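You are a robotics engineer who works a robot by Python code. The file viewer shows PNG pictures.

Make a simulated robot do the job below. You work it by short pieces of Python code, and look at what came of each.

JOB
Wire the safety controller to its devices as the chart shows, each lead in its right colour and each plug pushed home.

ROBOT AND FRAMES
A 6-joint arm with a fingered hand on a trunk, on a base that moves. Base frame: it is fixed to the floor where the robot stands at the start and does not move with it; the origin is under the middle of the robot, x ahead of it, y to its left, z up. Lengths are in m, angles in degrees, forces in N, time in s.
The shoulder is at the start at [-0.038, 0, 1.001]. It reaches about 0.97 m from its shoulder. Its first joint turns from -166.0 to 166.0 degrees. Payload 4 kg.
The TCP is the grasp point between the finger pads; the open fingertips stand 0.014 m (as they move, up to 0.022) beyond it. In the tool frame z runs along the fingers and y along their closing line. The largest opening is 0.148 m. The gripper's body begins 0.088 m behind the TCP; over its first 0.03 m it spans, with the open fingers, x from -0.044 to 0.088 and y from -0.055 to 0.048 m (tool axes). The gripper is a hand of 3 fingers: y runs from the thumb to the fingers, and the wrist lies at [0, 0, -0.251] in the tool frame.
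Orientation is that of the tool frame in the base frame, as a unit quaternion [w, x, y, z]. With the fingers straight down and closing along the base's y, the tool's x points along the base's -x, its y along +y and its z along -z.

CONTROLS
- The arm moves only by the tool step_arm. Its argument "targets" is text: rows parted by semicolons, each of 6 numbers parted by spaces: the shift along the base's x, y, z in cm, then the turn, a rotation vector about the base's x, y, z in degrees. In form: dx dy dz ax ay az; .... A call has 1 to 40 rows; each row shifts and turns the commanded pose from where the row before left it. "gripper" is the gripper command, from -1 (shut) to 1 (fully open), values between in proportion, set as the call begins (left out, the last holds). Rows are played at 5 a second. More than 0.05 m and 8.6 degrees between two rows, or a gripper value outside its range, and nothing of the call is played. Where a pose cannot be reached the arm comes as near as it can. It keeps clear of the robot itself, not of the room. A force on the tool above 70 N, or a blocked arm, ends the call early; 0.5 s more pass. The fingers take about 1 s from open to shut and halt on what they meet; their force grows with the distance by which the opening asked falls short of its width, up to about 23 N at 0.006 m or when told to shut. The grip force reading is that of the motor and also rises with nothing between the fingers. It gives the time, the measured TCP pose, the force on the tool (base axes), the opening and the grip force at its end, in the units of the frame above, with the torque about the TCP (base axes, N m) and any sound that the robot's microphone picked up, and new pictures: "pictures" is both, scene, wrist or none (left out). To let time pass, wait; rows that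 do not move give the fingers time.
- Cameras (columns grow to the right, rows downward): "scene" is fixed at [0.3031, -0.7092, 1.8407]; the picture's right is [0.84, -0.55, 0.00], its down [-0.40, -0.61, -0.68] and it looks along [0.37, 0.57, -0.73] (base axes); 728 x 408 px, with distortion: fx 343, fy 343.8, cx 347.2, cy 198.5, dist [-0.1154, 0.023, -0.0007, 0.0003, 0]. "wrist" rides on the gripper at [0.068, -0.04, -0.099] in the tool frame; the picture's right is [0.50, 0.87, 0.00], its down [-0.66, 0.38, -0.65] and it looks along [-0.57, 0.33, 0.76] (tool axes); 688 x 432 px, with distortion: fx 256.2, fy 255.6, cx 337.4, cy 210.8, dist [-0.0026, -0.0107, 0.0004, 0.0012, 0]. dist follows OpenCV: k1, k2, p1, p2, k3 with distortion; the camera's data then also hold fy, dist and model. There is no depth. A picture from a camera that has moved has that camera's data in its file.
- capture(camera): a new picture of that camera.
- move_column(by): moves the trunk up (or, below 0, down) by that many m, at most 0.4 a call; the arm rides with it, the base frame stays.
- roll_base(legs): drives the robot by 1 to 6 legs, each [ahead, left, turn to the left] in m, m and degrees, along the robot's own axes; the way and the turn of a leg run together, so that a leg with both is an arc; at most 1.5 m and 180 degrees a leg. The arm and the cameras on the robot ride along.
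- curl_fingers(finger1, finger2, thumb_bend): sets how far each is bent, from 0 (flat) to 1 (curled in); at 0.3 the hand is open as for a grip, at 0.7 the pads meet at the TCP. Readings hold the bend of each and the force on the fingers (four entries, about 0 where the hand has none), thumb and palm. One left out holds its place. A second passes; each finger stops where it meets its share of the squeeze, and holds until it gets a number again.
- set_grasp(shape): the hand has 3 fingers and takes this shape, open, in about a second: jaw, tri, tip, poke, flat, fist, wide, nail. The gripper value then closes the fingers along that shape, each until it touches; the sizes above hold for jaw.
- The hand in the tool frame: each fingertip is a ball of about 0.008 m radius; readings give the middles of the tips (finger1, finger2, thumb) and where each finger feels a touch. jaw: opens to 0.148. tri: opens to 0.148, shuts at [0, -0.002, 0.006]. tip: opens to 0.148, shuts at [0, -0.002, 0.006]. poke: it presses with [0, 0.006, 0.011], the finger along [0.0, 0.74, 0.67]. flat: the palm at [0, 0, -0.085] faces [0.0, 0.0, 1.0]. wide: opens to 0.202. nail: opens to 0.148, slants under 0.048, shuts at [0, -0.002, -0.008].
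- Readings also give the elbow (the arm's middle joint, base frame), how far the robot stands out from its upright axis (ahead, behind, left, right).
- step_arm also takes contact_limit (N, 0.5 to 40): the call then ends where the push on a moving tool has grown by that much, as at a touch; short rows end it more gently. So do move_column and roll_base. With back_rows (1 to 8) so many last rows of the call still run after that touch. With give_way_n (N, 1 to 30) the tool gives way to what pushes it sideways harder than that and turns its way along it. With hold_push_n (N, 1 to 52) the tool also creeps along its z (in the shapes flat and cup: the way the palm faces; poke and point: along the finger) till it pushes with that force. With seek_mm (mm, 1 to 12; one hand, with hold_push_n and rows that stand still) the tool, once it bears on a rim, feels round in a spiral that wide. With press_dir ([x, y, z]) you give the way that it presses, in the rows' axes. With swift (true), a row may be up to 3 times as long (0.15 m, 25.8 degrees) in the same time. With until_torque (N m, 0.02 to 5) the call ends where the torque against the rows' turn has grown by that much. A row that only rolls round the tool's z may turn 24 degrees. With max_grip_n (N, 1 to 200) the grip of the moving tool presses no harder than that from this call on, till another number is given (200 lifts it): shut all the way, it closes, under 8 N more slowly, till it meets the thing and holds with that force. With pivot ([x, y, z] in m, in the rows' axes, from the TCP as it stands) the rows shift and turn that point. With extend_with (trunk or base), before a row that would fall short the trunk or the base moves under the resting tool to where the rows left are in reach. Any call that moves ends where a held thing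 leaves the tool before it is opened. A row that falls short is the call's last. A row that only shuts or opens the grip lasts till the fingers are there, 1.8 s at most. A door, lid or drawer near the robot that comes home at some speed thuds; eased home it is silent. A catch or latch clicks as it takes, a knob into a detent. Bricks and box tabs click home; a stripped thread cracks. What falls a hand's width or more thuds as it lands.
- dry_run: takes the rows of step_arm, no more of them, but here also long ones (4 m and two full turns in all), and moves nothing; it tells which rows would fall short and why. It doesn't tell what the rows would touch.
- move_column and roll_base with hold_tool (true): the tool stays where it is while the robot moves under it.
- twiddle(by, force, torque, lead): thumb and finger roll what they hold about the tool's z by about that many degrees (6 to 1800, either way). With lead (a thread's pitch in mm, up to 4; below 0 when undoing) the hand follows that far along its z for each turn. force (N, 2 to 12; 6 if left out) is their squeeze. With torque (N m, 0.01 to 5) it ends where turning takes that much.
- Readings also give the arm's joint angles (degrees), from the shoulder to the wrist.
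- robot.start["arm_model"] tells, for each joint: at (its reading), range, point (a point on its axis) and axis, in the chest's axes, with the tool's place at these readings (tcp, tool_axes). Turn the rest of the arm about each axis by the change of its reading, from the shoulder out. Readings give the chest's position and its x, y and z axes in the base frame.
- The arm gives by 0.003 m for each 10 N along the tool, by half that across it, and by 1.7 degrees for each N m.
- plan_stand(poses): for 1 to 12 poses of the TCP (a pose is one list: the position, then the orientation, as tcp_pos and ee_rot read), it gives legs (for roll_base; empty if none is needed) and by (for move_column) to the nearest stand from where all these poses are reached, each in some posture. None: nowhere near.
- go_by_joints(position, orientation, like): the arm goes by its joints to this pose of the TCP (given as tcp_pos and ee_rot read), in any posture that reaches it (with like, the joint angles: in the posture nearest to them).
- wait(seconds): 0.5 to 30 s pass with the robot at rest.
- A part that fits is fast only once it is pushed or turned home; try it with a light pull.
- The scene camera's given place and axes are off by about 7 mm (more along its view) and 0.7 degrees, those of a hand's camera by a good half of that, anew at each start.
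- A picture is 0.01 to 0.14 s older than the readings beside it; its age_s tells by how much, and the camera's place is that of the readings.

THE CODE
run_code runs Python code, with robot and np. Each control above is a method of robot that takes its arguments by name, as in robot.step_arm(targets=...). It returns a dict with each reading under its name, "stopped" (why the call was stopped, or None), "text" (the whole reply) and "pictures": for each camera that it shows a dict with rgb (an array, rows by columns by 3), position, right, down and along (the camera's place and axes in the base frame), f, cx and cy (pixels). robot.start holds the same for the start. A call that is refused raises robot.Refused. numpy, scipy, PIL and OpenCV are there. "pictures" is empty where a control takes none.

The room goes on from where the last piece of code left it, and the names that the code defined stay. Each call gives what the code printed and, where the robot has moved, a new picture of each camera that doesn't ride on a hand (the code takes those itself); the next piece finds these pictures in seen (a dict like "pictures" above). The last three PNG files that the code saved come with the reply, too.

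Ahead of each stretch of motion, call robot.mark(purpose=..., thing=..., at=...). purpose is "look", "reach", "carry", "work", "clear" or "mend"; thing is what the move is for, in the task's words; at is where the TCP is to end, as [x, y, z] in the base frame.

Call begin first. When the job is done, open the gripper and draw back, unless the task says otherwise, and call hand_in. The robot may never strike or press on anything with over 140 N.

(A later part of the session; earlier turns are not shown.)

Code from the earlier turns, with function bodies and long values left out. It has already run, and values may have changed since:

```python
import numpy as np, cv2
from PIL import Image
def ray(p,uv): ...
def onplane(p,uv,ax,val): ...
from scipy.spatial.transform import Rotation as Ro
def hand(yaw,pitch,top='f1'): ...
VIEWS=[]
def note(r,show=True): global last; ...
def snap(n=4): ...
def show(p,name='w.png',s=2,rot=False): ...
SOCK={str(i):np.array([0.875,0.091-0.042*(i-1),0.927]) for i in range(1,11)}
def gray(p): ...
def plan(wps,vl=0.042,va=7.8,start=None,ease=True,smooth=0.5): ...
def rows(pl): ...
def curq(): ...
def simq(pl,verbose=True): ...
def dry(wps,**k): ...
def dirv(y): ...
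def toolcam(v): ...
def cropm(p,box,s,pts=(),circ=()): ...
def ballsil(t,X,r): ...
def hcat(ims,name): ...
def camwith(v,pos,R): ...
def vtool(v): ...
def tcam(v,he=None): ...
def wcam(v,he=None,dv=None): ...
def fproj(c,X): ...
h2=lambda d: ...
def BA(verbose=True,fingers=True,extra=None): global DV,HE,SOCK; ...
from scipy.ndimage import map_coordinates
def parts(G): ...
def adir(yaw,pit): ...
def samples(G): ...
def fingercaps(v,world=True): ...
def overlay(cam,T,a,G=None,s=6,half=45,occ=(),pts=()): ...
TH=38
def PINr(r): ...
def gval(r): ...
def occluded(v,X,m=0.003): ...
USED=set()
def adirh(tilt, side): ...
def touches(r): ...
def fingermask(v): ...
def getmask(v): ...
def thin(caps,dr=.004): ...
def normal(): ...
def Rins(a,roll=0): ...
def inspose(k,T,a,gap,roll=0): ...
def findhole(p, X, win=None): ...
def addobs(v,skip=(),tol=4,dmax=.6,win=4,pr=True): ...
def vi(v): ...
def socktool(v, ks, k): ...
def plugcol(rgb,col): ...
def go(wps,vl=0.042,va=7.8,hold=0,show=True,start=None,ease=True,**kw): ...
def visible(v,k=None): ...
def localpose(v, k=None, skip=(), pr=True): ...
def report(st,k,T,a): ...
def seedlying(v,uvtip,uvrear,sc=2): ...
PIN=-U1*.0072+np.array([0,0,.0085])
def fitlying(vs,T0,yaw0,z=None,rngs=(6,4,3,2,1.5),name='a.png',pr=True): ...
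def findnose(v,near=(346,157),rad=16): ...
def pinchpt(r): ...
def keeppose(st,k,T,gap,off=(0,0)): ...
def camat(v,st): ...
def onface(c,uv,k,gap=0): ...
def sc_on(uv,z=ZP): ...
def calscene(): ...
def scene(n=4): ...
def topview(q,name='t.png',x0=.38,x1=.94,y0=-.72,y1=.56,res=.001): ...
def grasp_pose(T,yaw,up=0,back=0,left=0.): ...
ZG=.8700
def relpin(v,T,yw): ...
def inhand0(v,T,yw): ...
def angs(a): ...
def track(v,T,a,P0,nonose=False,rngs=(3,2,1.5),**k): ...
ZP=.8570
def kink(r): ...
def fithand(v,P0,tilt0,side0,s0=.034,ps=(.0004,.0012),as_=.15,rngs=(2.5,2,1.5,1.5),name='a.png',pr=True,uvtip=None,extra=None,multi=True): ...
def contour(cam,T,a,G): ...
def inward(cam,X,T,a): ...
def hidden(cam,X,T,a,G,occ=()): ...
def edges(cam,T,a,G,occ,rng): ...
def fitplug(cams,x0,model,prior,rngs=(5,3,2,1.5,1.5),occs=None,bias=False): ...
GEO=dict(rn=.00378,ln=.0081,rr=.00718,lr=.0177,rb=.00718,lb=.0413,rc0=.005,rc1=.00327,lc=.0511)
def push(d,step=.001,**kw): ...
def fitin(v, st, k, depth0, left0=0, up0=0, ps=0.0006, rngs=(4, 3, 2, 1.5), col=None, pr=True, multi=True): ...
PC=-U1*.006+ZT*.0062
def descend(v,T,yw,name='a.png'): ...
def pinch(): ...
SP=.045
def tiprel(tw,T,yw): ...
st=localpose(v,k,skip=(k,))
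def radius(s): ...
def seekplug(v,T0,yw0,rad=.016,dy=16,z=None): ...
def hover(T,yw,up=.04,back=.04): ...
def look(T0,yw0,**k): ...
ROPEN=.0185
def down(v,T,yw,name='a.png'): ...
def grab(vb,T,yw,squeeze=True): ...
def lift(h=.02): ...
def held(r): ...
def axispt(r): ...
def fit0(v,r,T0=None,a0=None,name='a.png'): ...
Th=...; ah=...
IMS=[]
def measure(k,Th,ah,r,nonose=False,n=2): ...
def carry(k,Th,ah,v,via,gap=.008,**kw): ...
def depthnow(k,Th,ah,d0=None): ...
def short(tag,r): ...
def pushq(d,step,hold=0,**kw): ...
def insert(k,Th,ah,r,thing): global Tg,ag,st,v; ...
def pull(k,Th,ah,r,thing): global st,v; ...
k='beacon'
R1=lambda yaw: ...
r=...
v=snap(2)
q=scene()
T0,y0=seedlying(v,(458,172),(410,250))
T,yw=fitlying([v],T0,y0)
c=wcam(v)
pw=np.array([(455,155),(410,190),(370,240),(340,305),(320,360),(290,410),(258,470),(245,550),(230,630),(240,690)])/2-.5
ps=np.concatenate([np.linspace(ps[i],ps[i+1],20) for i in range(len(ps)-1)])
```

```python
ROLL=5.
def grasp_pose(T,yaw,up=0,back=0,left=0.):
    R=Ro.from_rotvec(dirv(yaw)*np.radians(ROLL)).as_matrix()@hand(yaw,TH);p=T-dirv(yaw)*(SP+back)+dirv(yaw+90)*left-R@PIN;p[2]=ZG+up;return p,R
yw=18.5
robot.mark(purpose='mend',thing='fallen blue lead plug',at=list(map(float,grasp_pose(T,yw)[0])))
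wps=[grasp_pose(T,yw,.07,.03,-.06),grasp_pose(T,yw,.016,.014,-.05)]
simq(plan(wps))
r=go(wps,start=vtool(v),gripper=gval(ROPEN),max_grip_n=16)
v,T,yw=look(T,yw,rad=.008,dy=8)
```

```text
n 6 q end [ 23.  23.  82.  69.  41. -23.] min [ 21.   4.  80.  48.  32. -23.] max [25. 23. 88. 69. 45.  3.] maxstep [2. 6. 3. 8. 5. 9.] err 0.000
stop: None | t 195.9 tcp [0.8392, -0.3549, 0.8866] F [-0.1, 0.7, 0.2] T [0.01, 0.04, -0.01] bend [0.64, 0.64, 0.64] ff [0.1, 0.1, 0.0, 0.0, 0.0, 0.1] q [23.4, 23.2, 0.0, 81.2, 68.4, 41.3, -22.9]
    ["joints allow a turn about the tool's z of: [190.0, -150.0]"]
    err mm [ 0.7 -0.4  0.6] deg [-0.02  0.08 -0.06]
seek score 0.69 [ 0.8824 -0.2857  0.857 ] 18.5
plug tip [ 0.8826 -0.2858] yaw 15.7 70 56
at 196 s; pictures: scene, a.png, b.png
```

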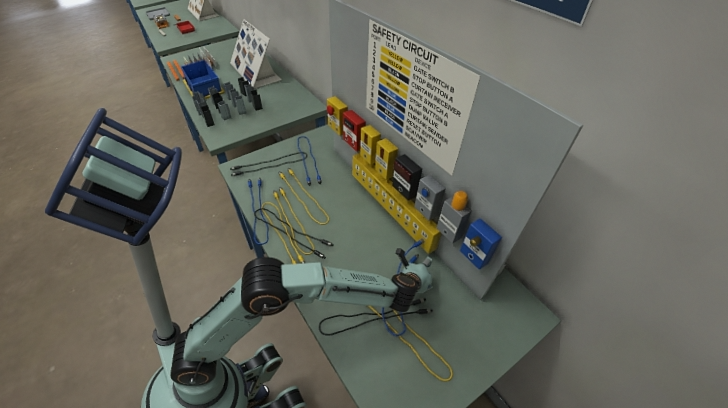

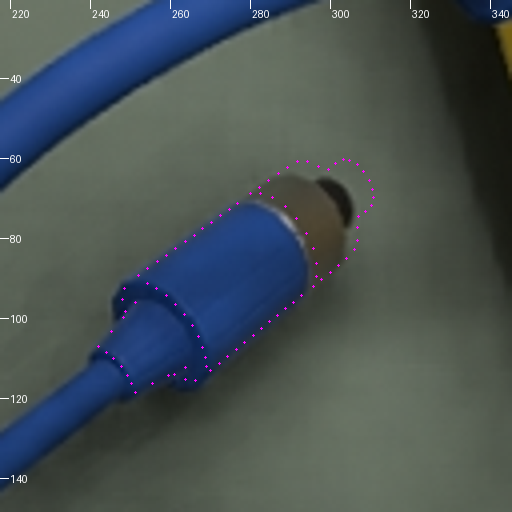

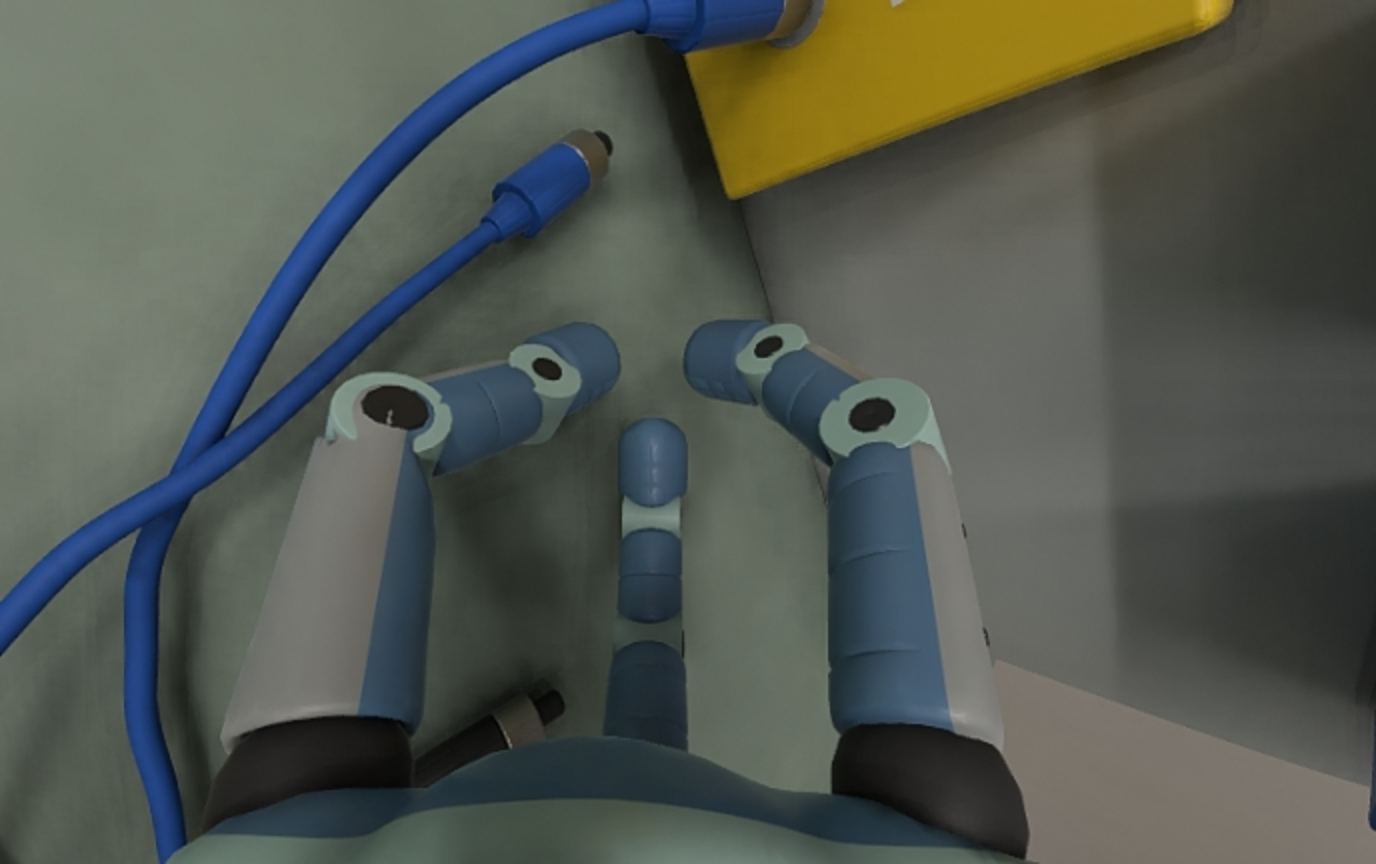

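```python
def fit3d(vs,T0,yaw0,pit0=0,rngs=(6,4,3,2,1.5),name='a.png',ground=True):
    cams=[wcam(v) for v in vs];occ=[thin(fingercaps(v),.001) for v in vs]
    def ad(y,p): return np.array([np.cos(p)*np.cos(y),np.cos(p)*np.sin(y),np.sin(p)])
    mod=lambda x:(x[:3],ad(x[3],x[4]),GEO)
    def prior(x):
        T,a,_=mod(x);low=min(T[2]-.0081*a[2],T[2]-.0413*a[2])-.00718*np.cos(x[4])
        return np.array([(low-(ZP-.00718))/.0007 if ground else 0.])
    x,info=fitplug(cams,np.r_[T0,np.radians([yaw0,pit0])],mod,prior,rngs,occ)
    T,a,_=mod(x);print('tip',T.round(4),'yaw %.1f pitch %.1f'%tuple(np.degrees(x[3:])),info['n'],info['inl'],'cone',(T-a*.047).round(4))
    ims=[]
    for c,o in zip(cams,occ):
        h=int(np.clip(.045/np.linalg.norm(c['position']-T)*256,16,90));ims.append(overlay(c,T,a,s=max(1,300//h),half=h,occ=o))
    if name: hcat(ims,name)
    return T,np.degrees(x[3]),np.degrees(x[4])
v1=VIEWS[-2]
for p0 in(-6,-12): T3,y3,p3=fit3d([v1,v],np.array([.879,-.287,.856]),18,p0)
# leads by the two wrist views
c1,c2=wcam(v1),wcam(v)
def polytri(c2,pw,c1,ps):
    ps=np.concatenate([np.linspace(ps[i],ps[i+1],30) for i in range(len(ps)-1)])
    for u in pw:
        zs=np.arange(.85,.925,.0005);X=np.array([onplane(c2,u,2,z) for z in zs]);uv=fproj(c1,X);d=np.linalg.norm(uv[:,None]-ps[None],axis=2).min(1);j=d.argmin();print('  ',X[j].round(3),d[j].round(1))
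A=np.array([(455,155),(410,190),(370,240),(340,305),(320,360),(305,410),(312,460),(332,505)])/2-.5
B=np.array([(412,243),(400,262),(370,305),(340,350),(290,410),(258,470),(245,550),(230,630),(240,690)])/2-.5
print('seated');polytri(c2,np.array([(640,15),(520,58),(420,128),(330,225),(260,340),(200,450),(150,550),(140,680)])/2-.5,c1,A)
print('fallen');polytri(c2,np.array([(485,235),(420,283),(330,365),(250,435),(150,503),(60,575),(5,635)])/2-.5,c1,B)
```

```text
tip [ 0.8779 -0.2873  0.8561] yaw 15.4 pitch -9.9 170 167 cone [ 0.8333 -0.2996  0.8642]
tip [ 0.8779 -0.2873  0.8561] yaw 15.4 pitch -9.9 170 167 cone [ 0.8333 -0.2996  0.8642]
seated
   [ 0.852 -0.279  0.912] 1.2
   [ 0.828 -0.28   0.906] 0.1
   [ 0.809 -0.286  0.901] 0.1
   [ 0.791 -0.295  0.894] 0.3
   [ 0.774 -0.306  0.882] 0.2
   [ 0.757 -0.319  0.87 ] 0.2
   [ 0.741 -0.332  0.86 ] 0.3
   [ 0.726 -0.353  0.858] 0.3
fallen
   [ 0.824 -0.302  0.872] 0.1
   [ 0.804 -0.307  0.878] 0.2
   [ 0.782 -0.315  0.872] 0.2
   [ 0.765 -0.321  0.867] 0.4
   [ 0.748 -0.323  0.873] 0.1
   [ 0.733 -0.327  0.873] 0.0
   [ 0.723 -0.331  0.874] 0.1
at 196 s; pictures: a.png
```

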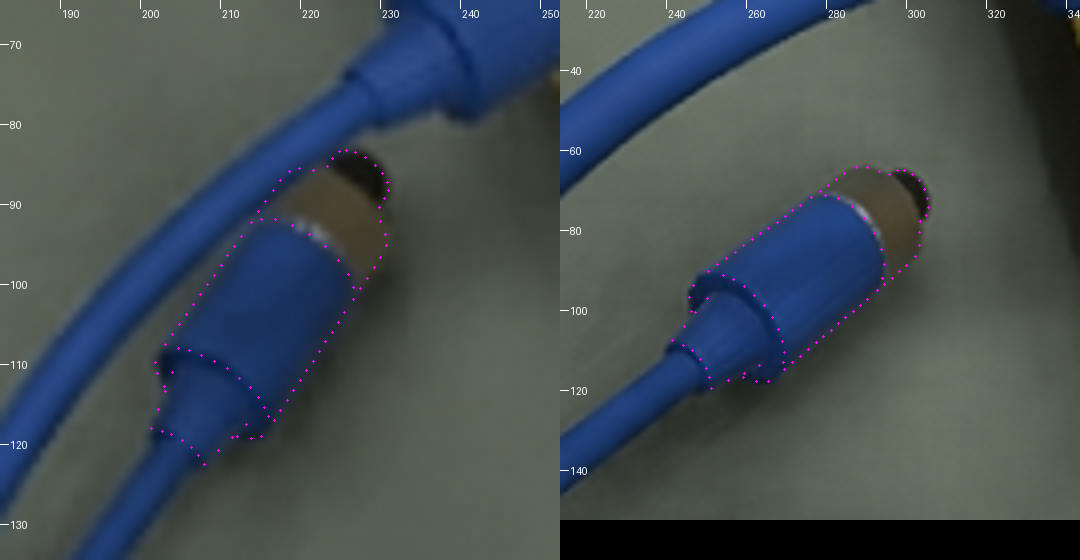

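```python
T=T3.copy();yw=y3
wps=[grasp_pose(T,yw+2,.024,.010,-.04),grasp_pose(T,yw+2,.023,.004,0.),grasp_pose(T,yw+1,.014,.001,0.)]
r=go(wps,vl=.016,start=vtool(v),hold=1)
v=snap(3);show(v,'b.png');T3,y3,p3=fit3d([v],T3,y3,p3)
pp,RR=vtool(v);tw=pp+v['tips']@RR.T;tiprel(tw,T3,y3);print(tw.round(4))
```

```text
stop: None | t 197.5 tcp [0.8329, -0.3037, 0.8838] F [0.9, -0.6, -0.1] T [0.01, 0.04, -0.01] bend [0.64, 0.64, 0.65] ff [0.1, 0.1, 0.0, 0.1, 0.1, 0.0] q [17.5, 18.7, 0.0, 88.9, 71.7, 33.2, -23.4]
    ["joints allow a turn about the tool's z of: [190.0, -150.0]"]
    err mm [ 1.  -1.9 -0.2] deg [ 0.03 -0.08 -0.29]
tip [ 0.8849 -0.2876  0.8586] yaw 21.7 pitch 2.0 28 21 cone [ 0.8413 -0.305   0.8569]
f1 s 38.8 left 3.7 up 35.6
f2 s 55.5 left -8.3 up 13.3
th s 53.0 left 22.6 up 16.5
[[ 0.8476 -0.2986  0.8942]
 [ 0.8364 -0.3159  0.8719]
 [ 0.8273 -0.2863  0.875 ]]
at 198 s; pictures: scene, b.png, a.png
```

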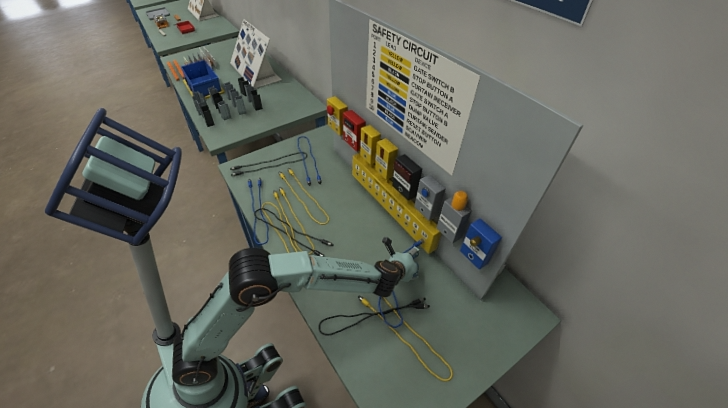

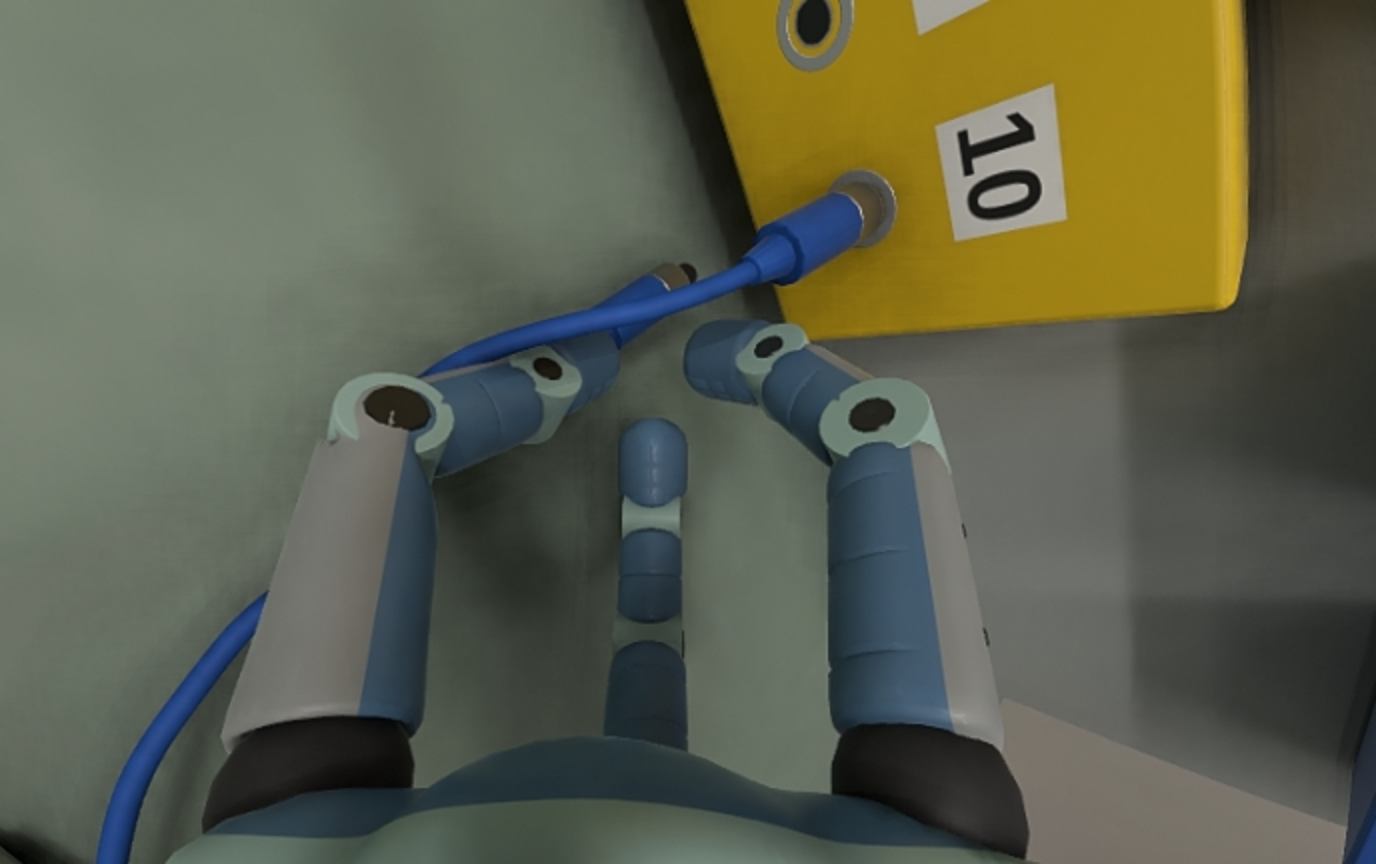

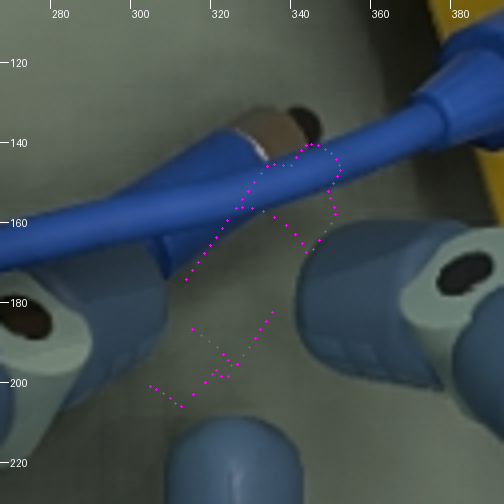

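```python
c=wcam(v)
def fit3d(vs,T0,yaw0,pit0=0,rngs=(6,4,3,2,1.5),name='a.png',ground=True,xo=()):
    cams=[wcam(v) for v in vs];occ=[list(thin(fingercaps(v),.001))+list(xo) for v in vs]
    mod=lambda x:(x[:3],adir(x[3],x[4]),GEO)
    def prior(x):
        T,a,_=mod(x);low=min(T[2]-.0081*a[2],T[2]-.0413*a[2])-.00718*np.cos(x[4])
        return np.array([(low-(ZP-.00718))/.0007 if ground else 0.])
    x,info=fitplug(cams,np.r_[T0,np.radians([yaw0,pit0])],mod,prior,rngs,occ)
    T,a,_=mod(x);print('tip',T.round(4),'yaw %.1f pitch %.1f'%tuple(np.degrees(x[3:])),info['n'],info['inl'],'cone',(T-a*.047).round(4))
    ims=[]
    for c,o in zip(cams,occ):
        h=int(np.clip(.045/np.linalg.norm(c['position']-T)*256,16,90));ims.append(overlay(c,T,a,s=max(1,300//h),half=h,occ=o))
    if name: hcat(ims,name)
    return T,np.degrees(x[3]),np.degrees(x[4])
xo=[(onplane(c,np.array([372,137.]),2,.912),onplane(c,np.array([320,155.]),2,.905),.003),(onplane(c,np.array([320,155.]),2,.905),onplane(c,np.array([260,167.]),2,.895),.003)]
T0=onplane(c,np.array([343,136.]),2,.8565);print(T0)
for y0,p0 in((5,-10),(0,-5),(5,0)): T3,y3,p3=fit3d([v],T0,y0,p0,rngs=(4,3,2,1.5),xo=xo)
q=scene();topview(q,'b.png')
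Image.fromarray(q['rgb'][200:400,300:500]).resize((1000,1000),Image.BICUBIC).save('c.png')
```

```text
[ 0.88550992 -0.28117994  0.8565    ]
tip [ 0.8856 -0.2815  0.8566] yaw 2.5 pitch -2.0 40 40 cone [ 0.8387 -0.2835  0.8583]
tip [ 0.8856 -0.2815  0.8566] yaw 2.4 pitch -2.0 40 40 cone [ 0.8387 -0.2835  0.8583]
tip [ 0.8856 -0.2815  0.8566] yaw 2.4 pitch -2.0 40 40 cone [ 0.8387 -0.2835  0.8583]
at 198 s; pictures: a.png, b.png, c.png
```

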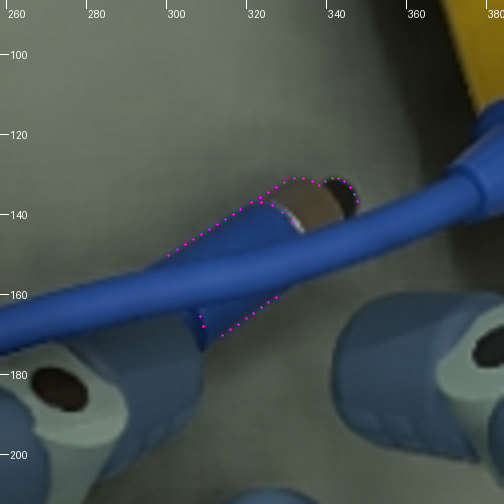

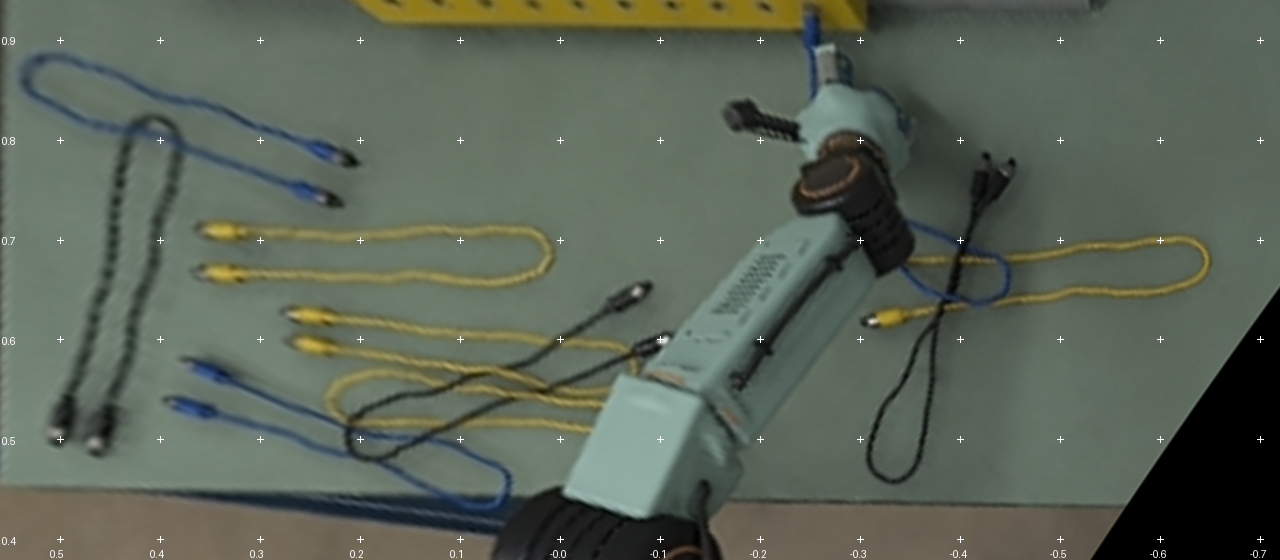

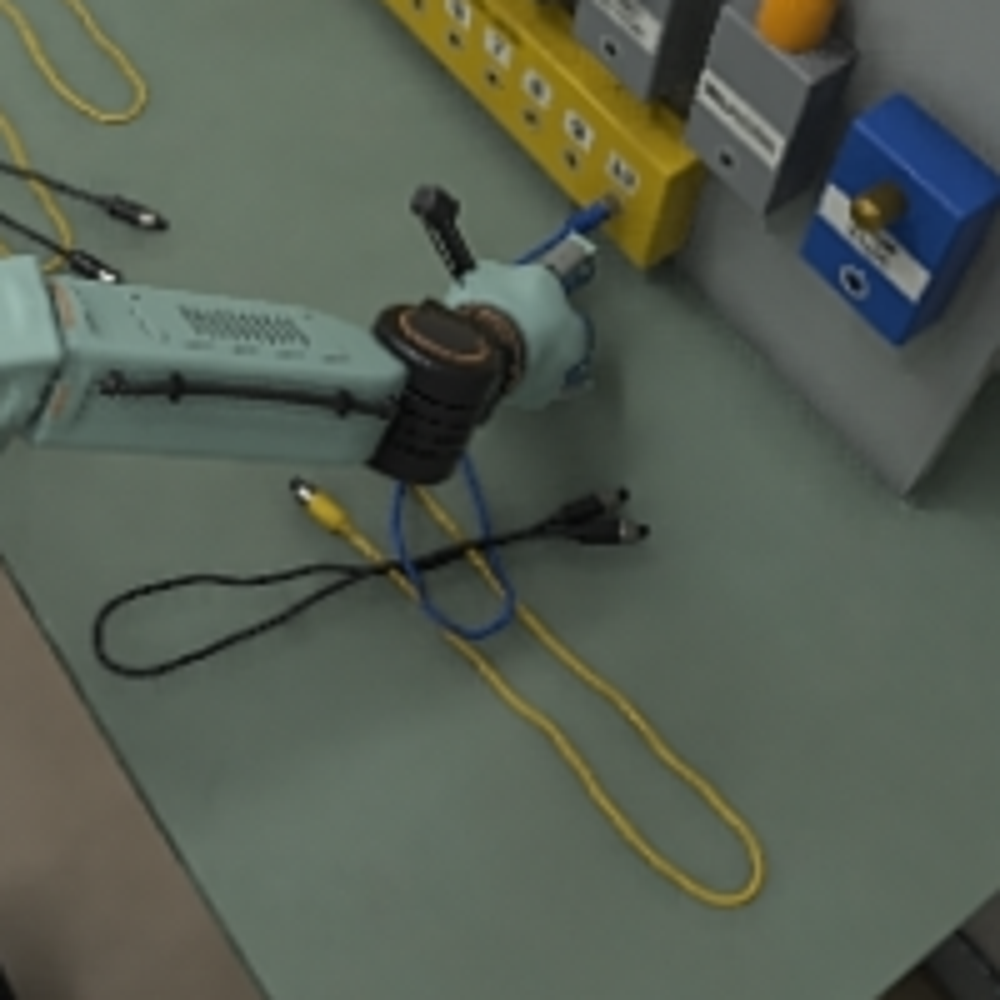

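```python
r=note(robot.step_arm(targets='0 -.1 .5 0 0 0'),False)
r=note(robot.curl_fingers(thumb_bend=.53))
v=snap(2);pp,RR=vtool(v);tw=pp+v['tips']@RR.T;print(tw.round(4));show(v,'b.png')
T3,y3,p3=fit3d([v],T3,y3,p3,rngs=(4,3,2,1.5),xo=xo);tiprel(tw,T3,y3)
```

```text
stop: None | t 199.5 tcp [0.8336, -0.303, 0.8881] F [0.4, -1.2, 0.8] T [0.02, 0.06, -0.02] bend [0.64, 0.64, 0.53] ff [0.1, 0.1, 0.0, 0.0, 0.0, 0.0] q [17.6, 18.5, 0.0, 88.4, 70.8, 33.5, -22.4]
    ['mean force: [0.55, -0.55, 0.55]']
[[ 0.8475 -0.3     0.8988]
 [ 0.8363 -0.3173  0.8765]
 [ 0.8157 -0.2718  0.8736]]
tip [ 0.8815 -0.2848  0.8567] yaw -5.0 pitch -2.1 19 14 cone [ 0.8347 -0.2807  0.8584]
f1 s 32.5 left -18.2 up 42.2
f2 s 42.1 left -36.3 up 19.9
th s 66.7 left 7.2 up 16.9
at 200 s; pictures: scene, b.png, a.png
```

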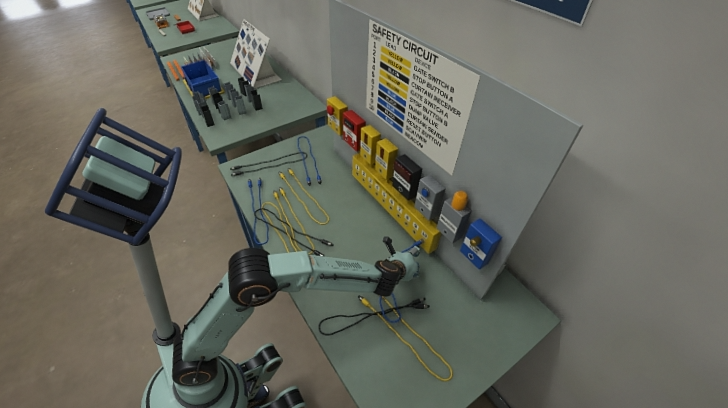

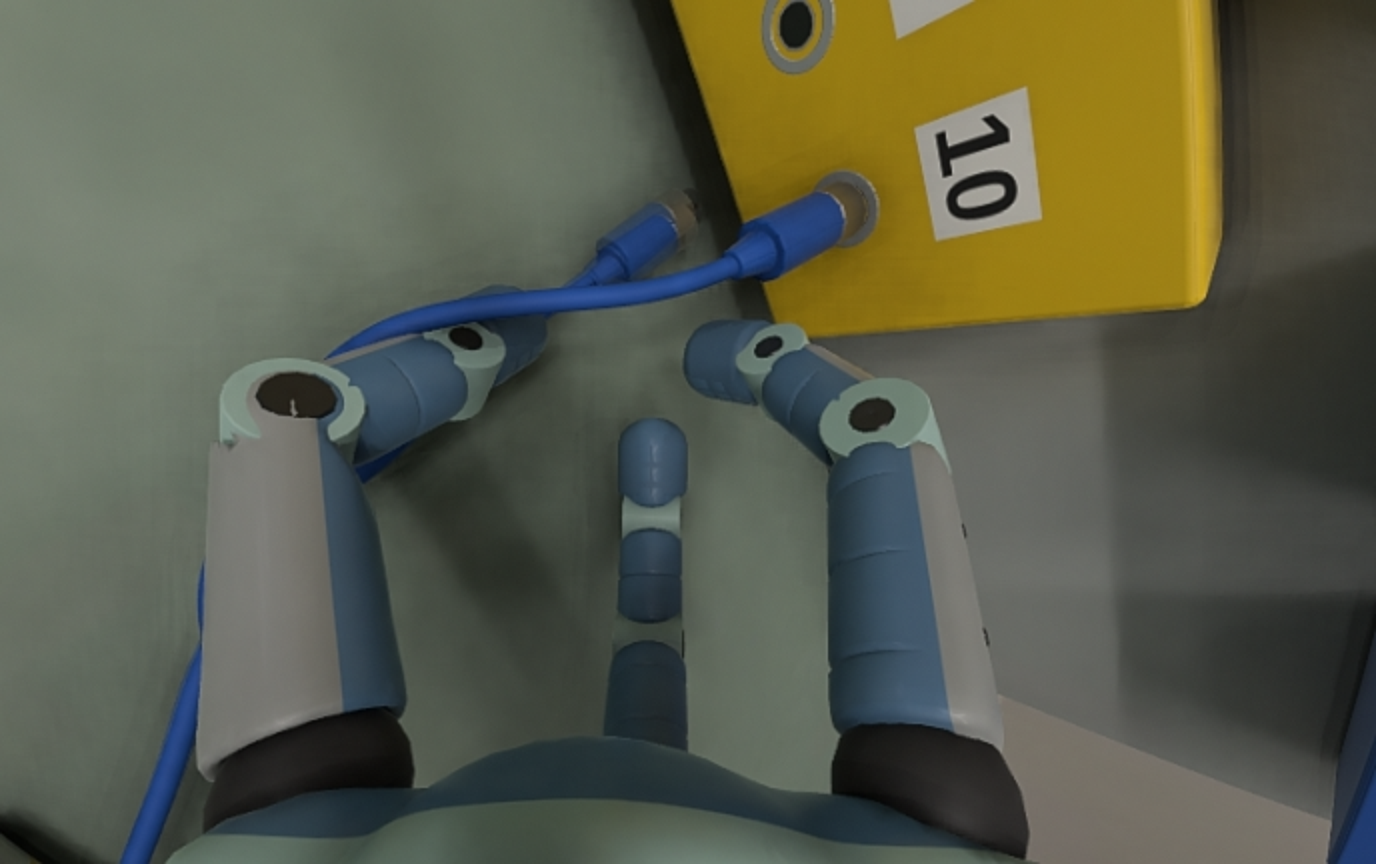

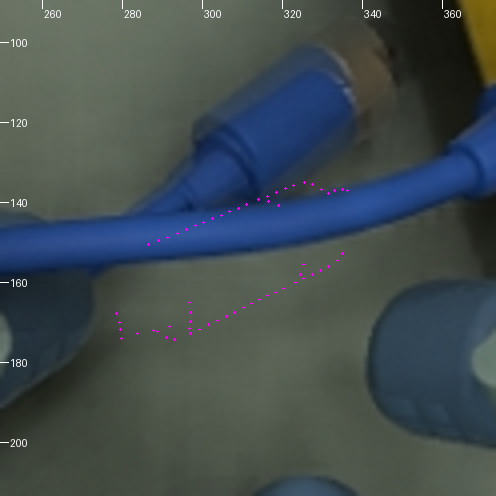

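```python
v=snap(1);show(v,'b.png');v2=snap(1);print(np.abs(v['rgb'].astype(int)-v2['rgb'])[60:170,260:380].max(2).clip(25,None).mean())
q=scene();topview(q,'c.png')
```

```text
25.001893939393938
at 202 s; pictures: b.png, c.png
```

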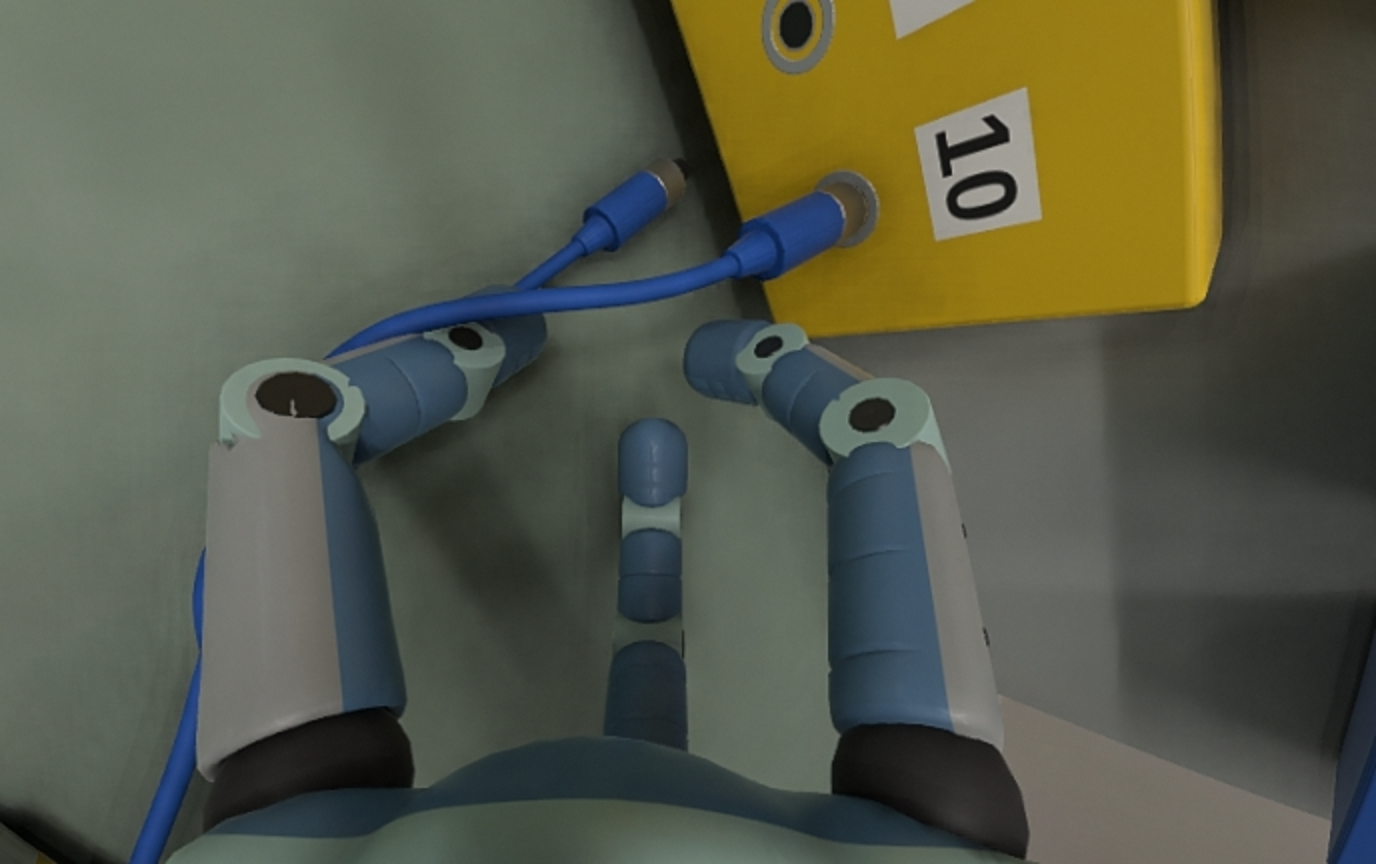

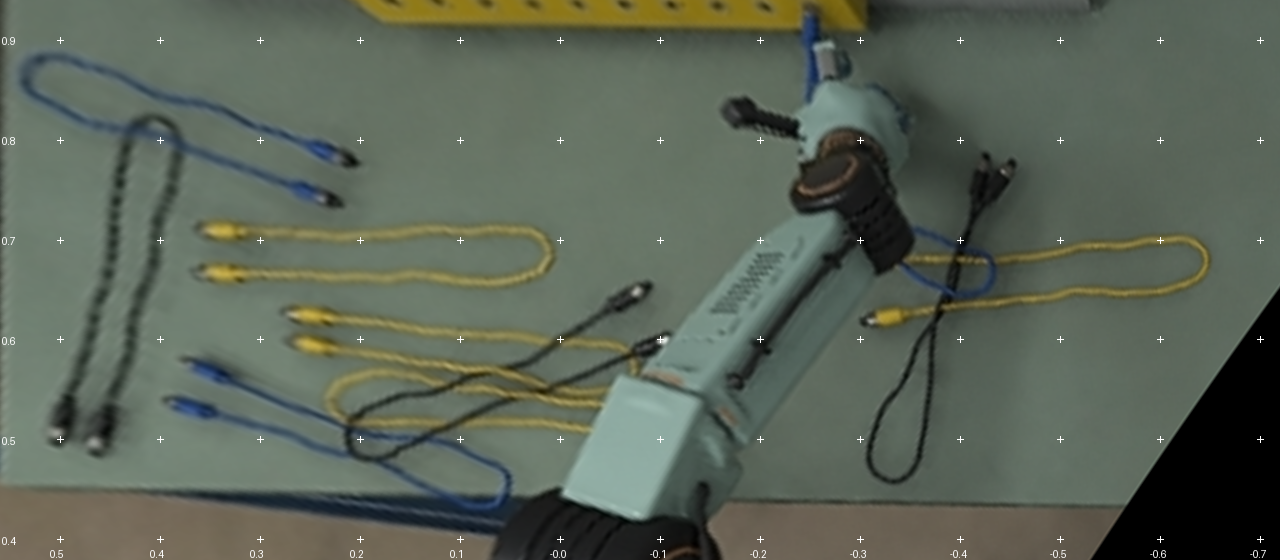

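```python
T0,y0=seedlying(v,(680,169),(580,246));print(T0,y0)
T3,y3,p3=fit3d([v],T0,y0,0,rngs=(4,3,2,1.5))
c=wcam(v)
print([onplane(c,np.array(u)/2-.5,2,z).round(3).tolist() for u,z in [((550,270),.856),((520,288),.856),((200,600),.868),((190,700),.865),((150,850),.862)]])
# controller's lower front edge
n=normal()
for u in [(780,336),(730,190),(680,20)]:
    d=ray(c,np.array(u)/2-.5);d=np.ravel(d);t=((SOCK['10']-c['position'])@n)/(d@n);print((c['position']+d*t).round(4))
```

```text
[ 0.90364268 -0.25173929  0.857     ] 10.191923606669015
tip [ 0.9022 -0.2525  0.8558] yaw 9.4 pitch -3.4 78 69 cone [ 0.8559 -0.2602  0.8586]
[[0.841, -0.263, 0.856], [0.83, -0.264, 0.856], [0.737, -0.288, 0.868], [0.724, -0.304, 0.865], [0.702, -0.325, 0.862]]
[ 0.8951 -0.3129  0.883 ]
[ 0.8959 -0.2637  0.8817]
[ 0.8966 -0.2182  0.8833]
at 202 s; pictures: a.png
```

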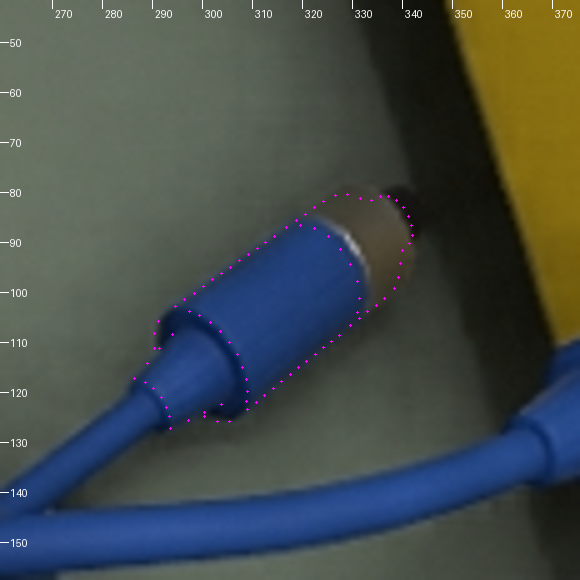

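```python
p0,R0=vtool(v)
wps=[(p0+[-.008,-.05,.002],R0),(p0+[-.04,-.065,.03],R0),(np.array([.70,-.37,.955]),hand(22,44))]
simq(plan(wps))
robot.mark(purpose='mend',thing='fallen blue lead',at=[.70,-.37,.955])
r=go(wps,vl=.025,start=vtool(v),gripper=gval(ROPEN),hold=2)
v=snap(2);show(v,'b.png')
```

```text
n 6 q end [ 32.   3.  99.  60.  50. -25.] min [ 20.   3.  88.  60.  36. -25.] max [ 32.  19.  99.  71.  50. -23.] maxstep [4. 5. 3. 5. 3. 1.] err 0.000
stop: None | t 204.8 tcp [0.6995, -0.3702, 0.9549] F [-0.5, 0.7, 0.2] T [0.01, -0.02, -0.01] bend [0.65, 0.64, 0.64] ff [0.0, 0.1, 0.0, 0.0, 0.0, 0.0] q [32.5, 3.3, 0.0, 98.9, 59.6, 50.5, -25.8]
    ['mean force: [-0.17, -0.1, -0.35]', "joints allow a turn about the tool's z of: [190.0, -140.0]"]
    err mm [-0.5 -0.2 -0.1] deg [0.16 0.07 0.26]
at 205 s; pictures: scene, b.png
```

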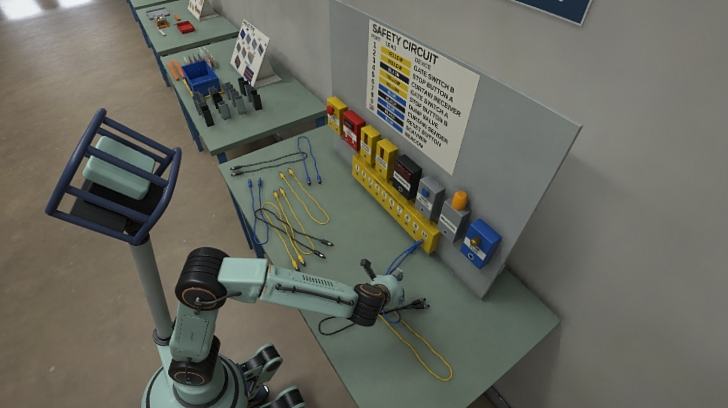

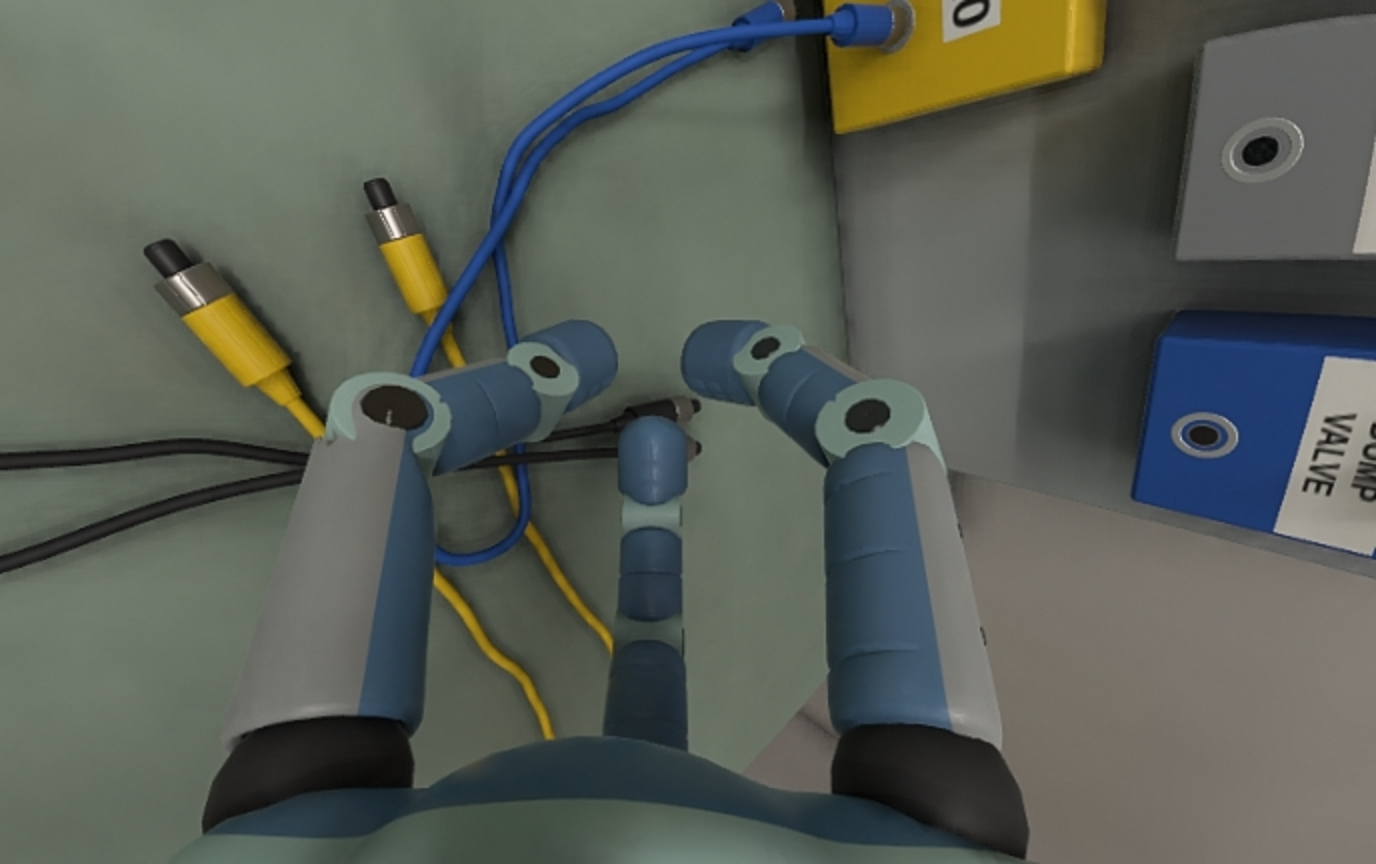

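```python
q=scene(6);v=snap(3);c=wcam(v)
Image.fromarray(q['rgb'][225:345,350:450]).resize((900,1080),Image.BICUBIC).save('c.png')
Image.fromarray(v['rgb'][0:220,160:420]).resize((1300,1100),Image.BICUBIC).save('b.png')
def widthat(v,u,t,rng=9):
    t=np.array(t,float);t/=np.linalg.norm(t);n=np.array([t[1],-t[0]]);ds=np.arange(-rng,rng,.1);a=v['rgb'].astype(float)
    f=(a[...,2]-a[...,1]*.9)/(a.sum(2)+20);pr=0
    for tt in(-2,-1,0,1,2):
        Q=np.array(u)+t*tt+ds[:,None]*n;pr=pr+map_coordinates(f,[Q[:,1],Q[:,0]],order=1)/5
    m=pr>(pr.max()+np.median(np.r_[pr[:10],pr[-10:]]))/2
    return np.array(u)+n*ds[m].mean(),m.sum()*.1
for u,t in [((240,127),(-.5,.8)),((231,143),(-.5,.8)),((221,160),(-.5,.85)),((212,180),(-.4,.9)),((252,145),(.1,1)),((254,160),(.1,1)),((315,50),(-.85,.5))]:
    uu,w=widthat(v,u,t,7);print(uu.round(1),w,[onplane(c,uu,2,z).round(3).tolist() for z in(.853,.875)])
```

```text
[240.7 127.5] 7.4 [[0.707, -0.328, 0.853], [0.699, -0.328, 0.875]]
[230.8 142.9] 7.7 [[0.695, -0.337, 0.853], [0.689, -0.335, 0.875]]
[220.9 159.9] 7.6000000000000005 [[0.684, -0.347, 0.853], [0.678, -0.344, 0.875]]
[211.  179.6] 7.800000000000001 [[0.671, -0.358, 0.853], [0.667, -0.354, 0.875]]
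[251.9 145. ] 6.300000000000001 [[0.71, -0.343, 0.853], [0.702, -0.341, 0.875]]
[253.7 160. ] 6.1000000000000005 [[0.707, -0.355, 0.853], [0.7, -0.351, 0.875]]
[313.6  47.6] 6.1000000000000005 [[0.792, -0.282, 0.853], [0.776, -0.286, 0.875]]
at 205 s; pictures: c.png, b.png
```

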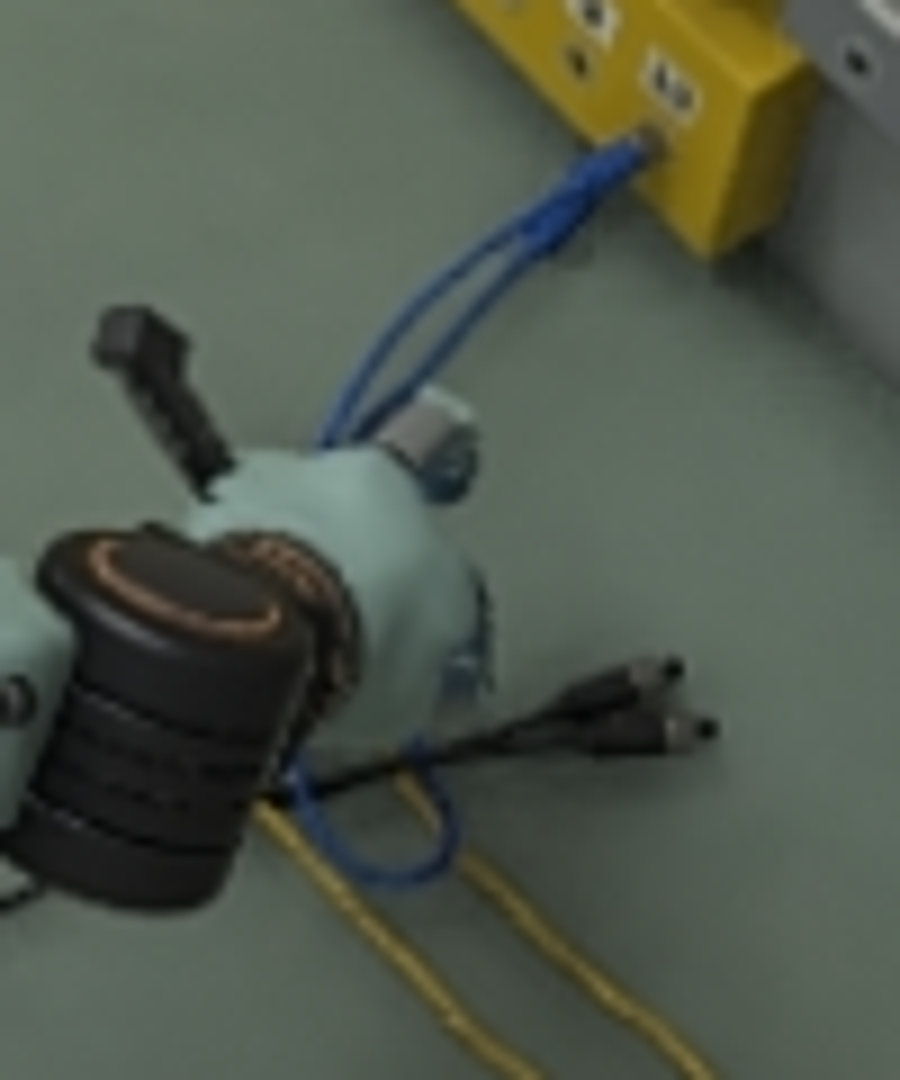

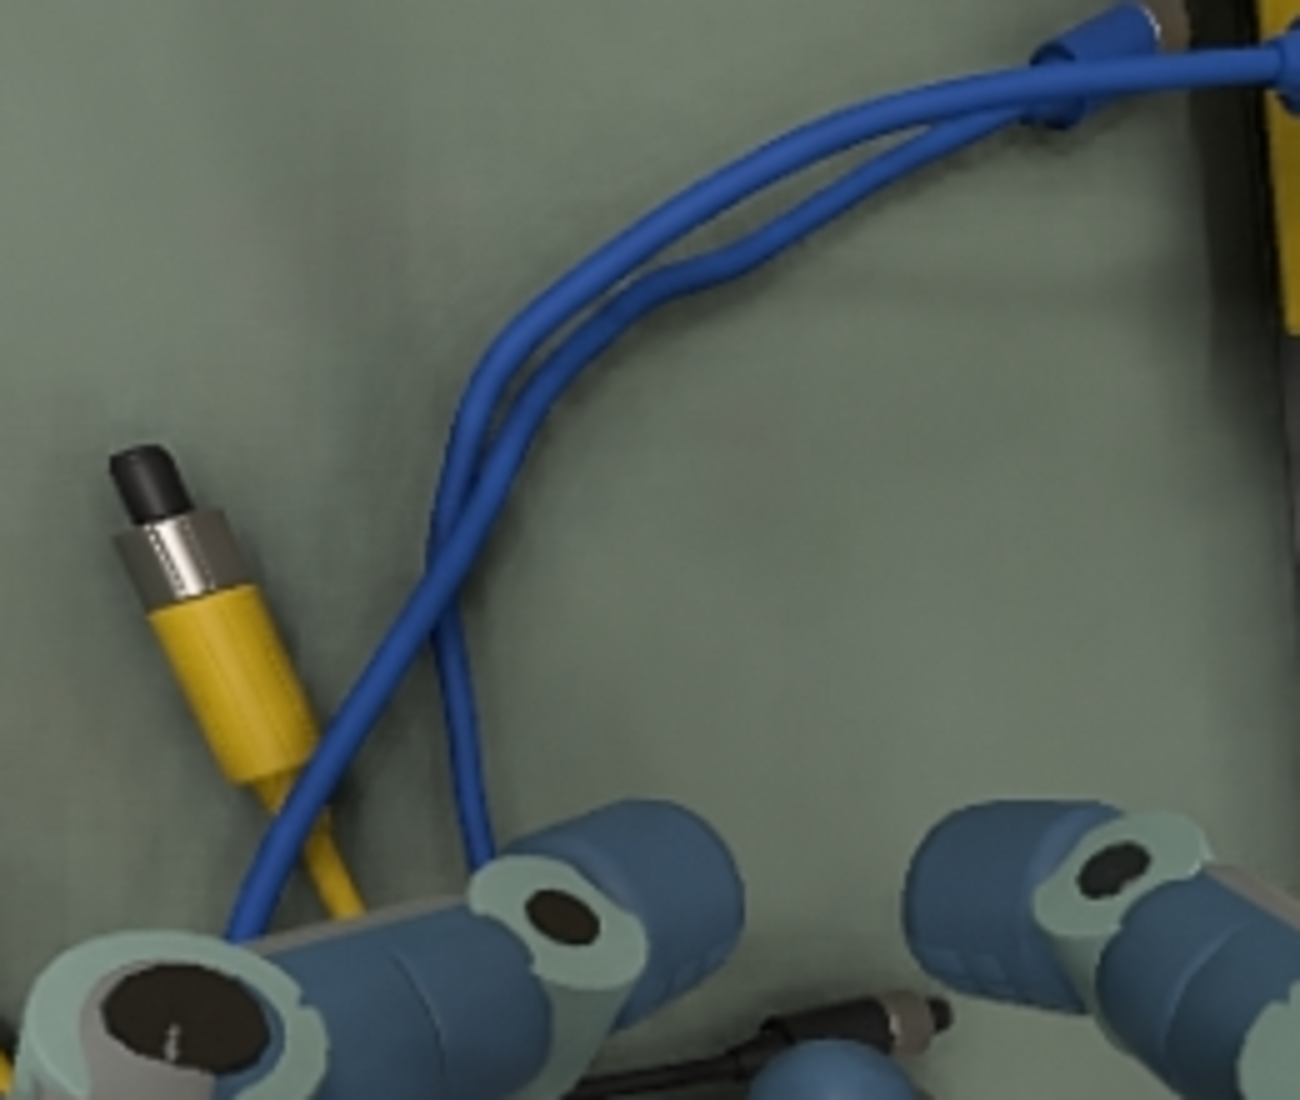

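```python
vA=v
def pinpose(X,yaw,up=0,back=0,left=0,pitch=None):
    R=hand(yaw,pitch or TH);return X-dirv(yaw)*back+dirv(yaw+90)*left+[0,0,up]-R@PC,R
X=np.array([.675,-.347,.877]);yc=42
r=go([pinpose(X,yc,.022,.018)],vl=.025,start=vtool(v),hold=1)
v=snap(3);show(v,'b.png')
```

```text
stop: None | t 206.1 tcp [0.6609, -0.3578, 0.9066] F [-1.1, -0.3, 0.0] T [-0.02, 0.01, -0.03] bend [0.65, 0.64, 0.64] ff [0.0, 0.1, 0.0, 0.0, 0.0, 0.0] q [38.5, 9.5, 0.0, 102.9, 68.8, 67.1, -54.5]
    ["joints allow a turn about the tool's z of: [220.0, -110.0]"]
    err mm [ 0.2  2.  -0.9] deg [ 0.1  -0.08 -0.29]
at 206 s; pictures: scene, b.png
```

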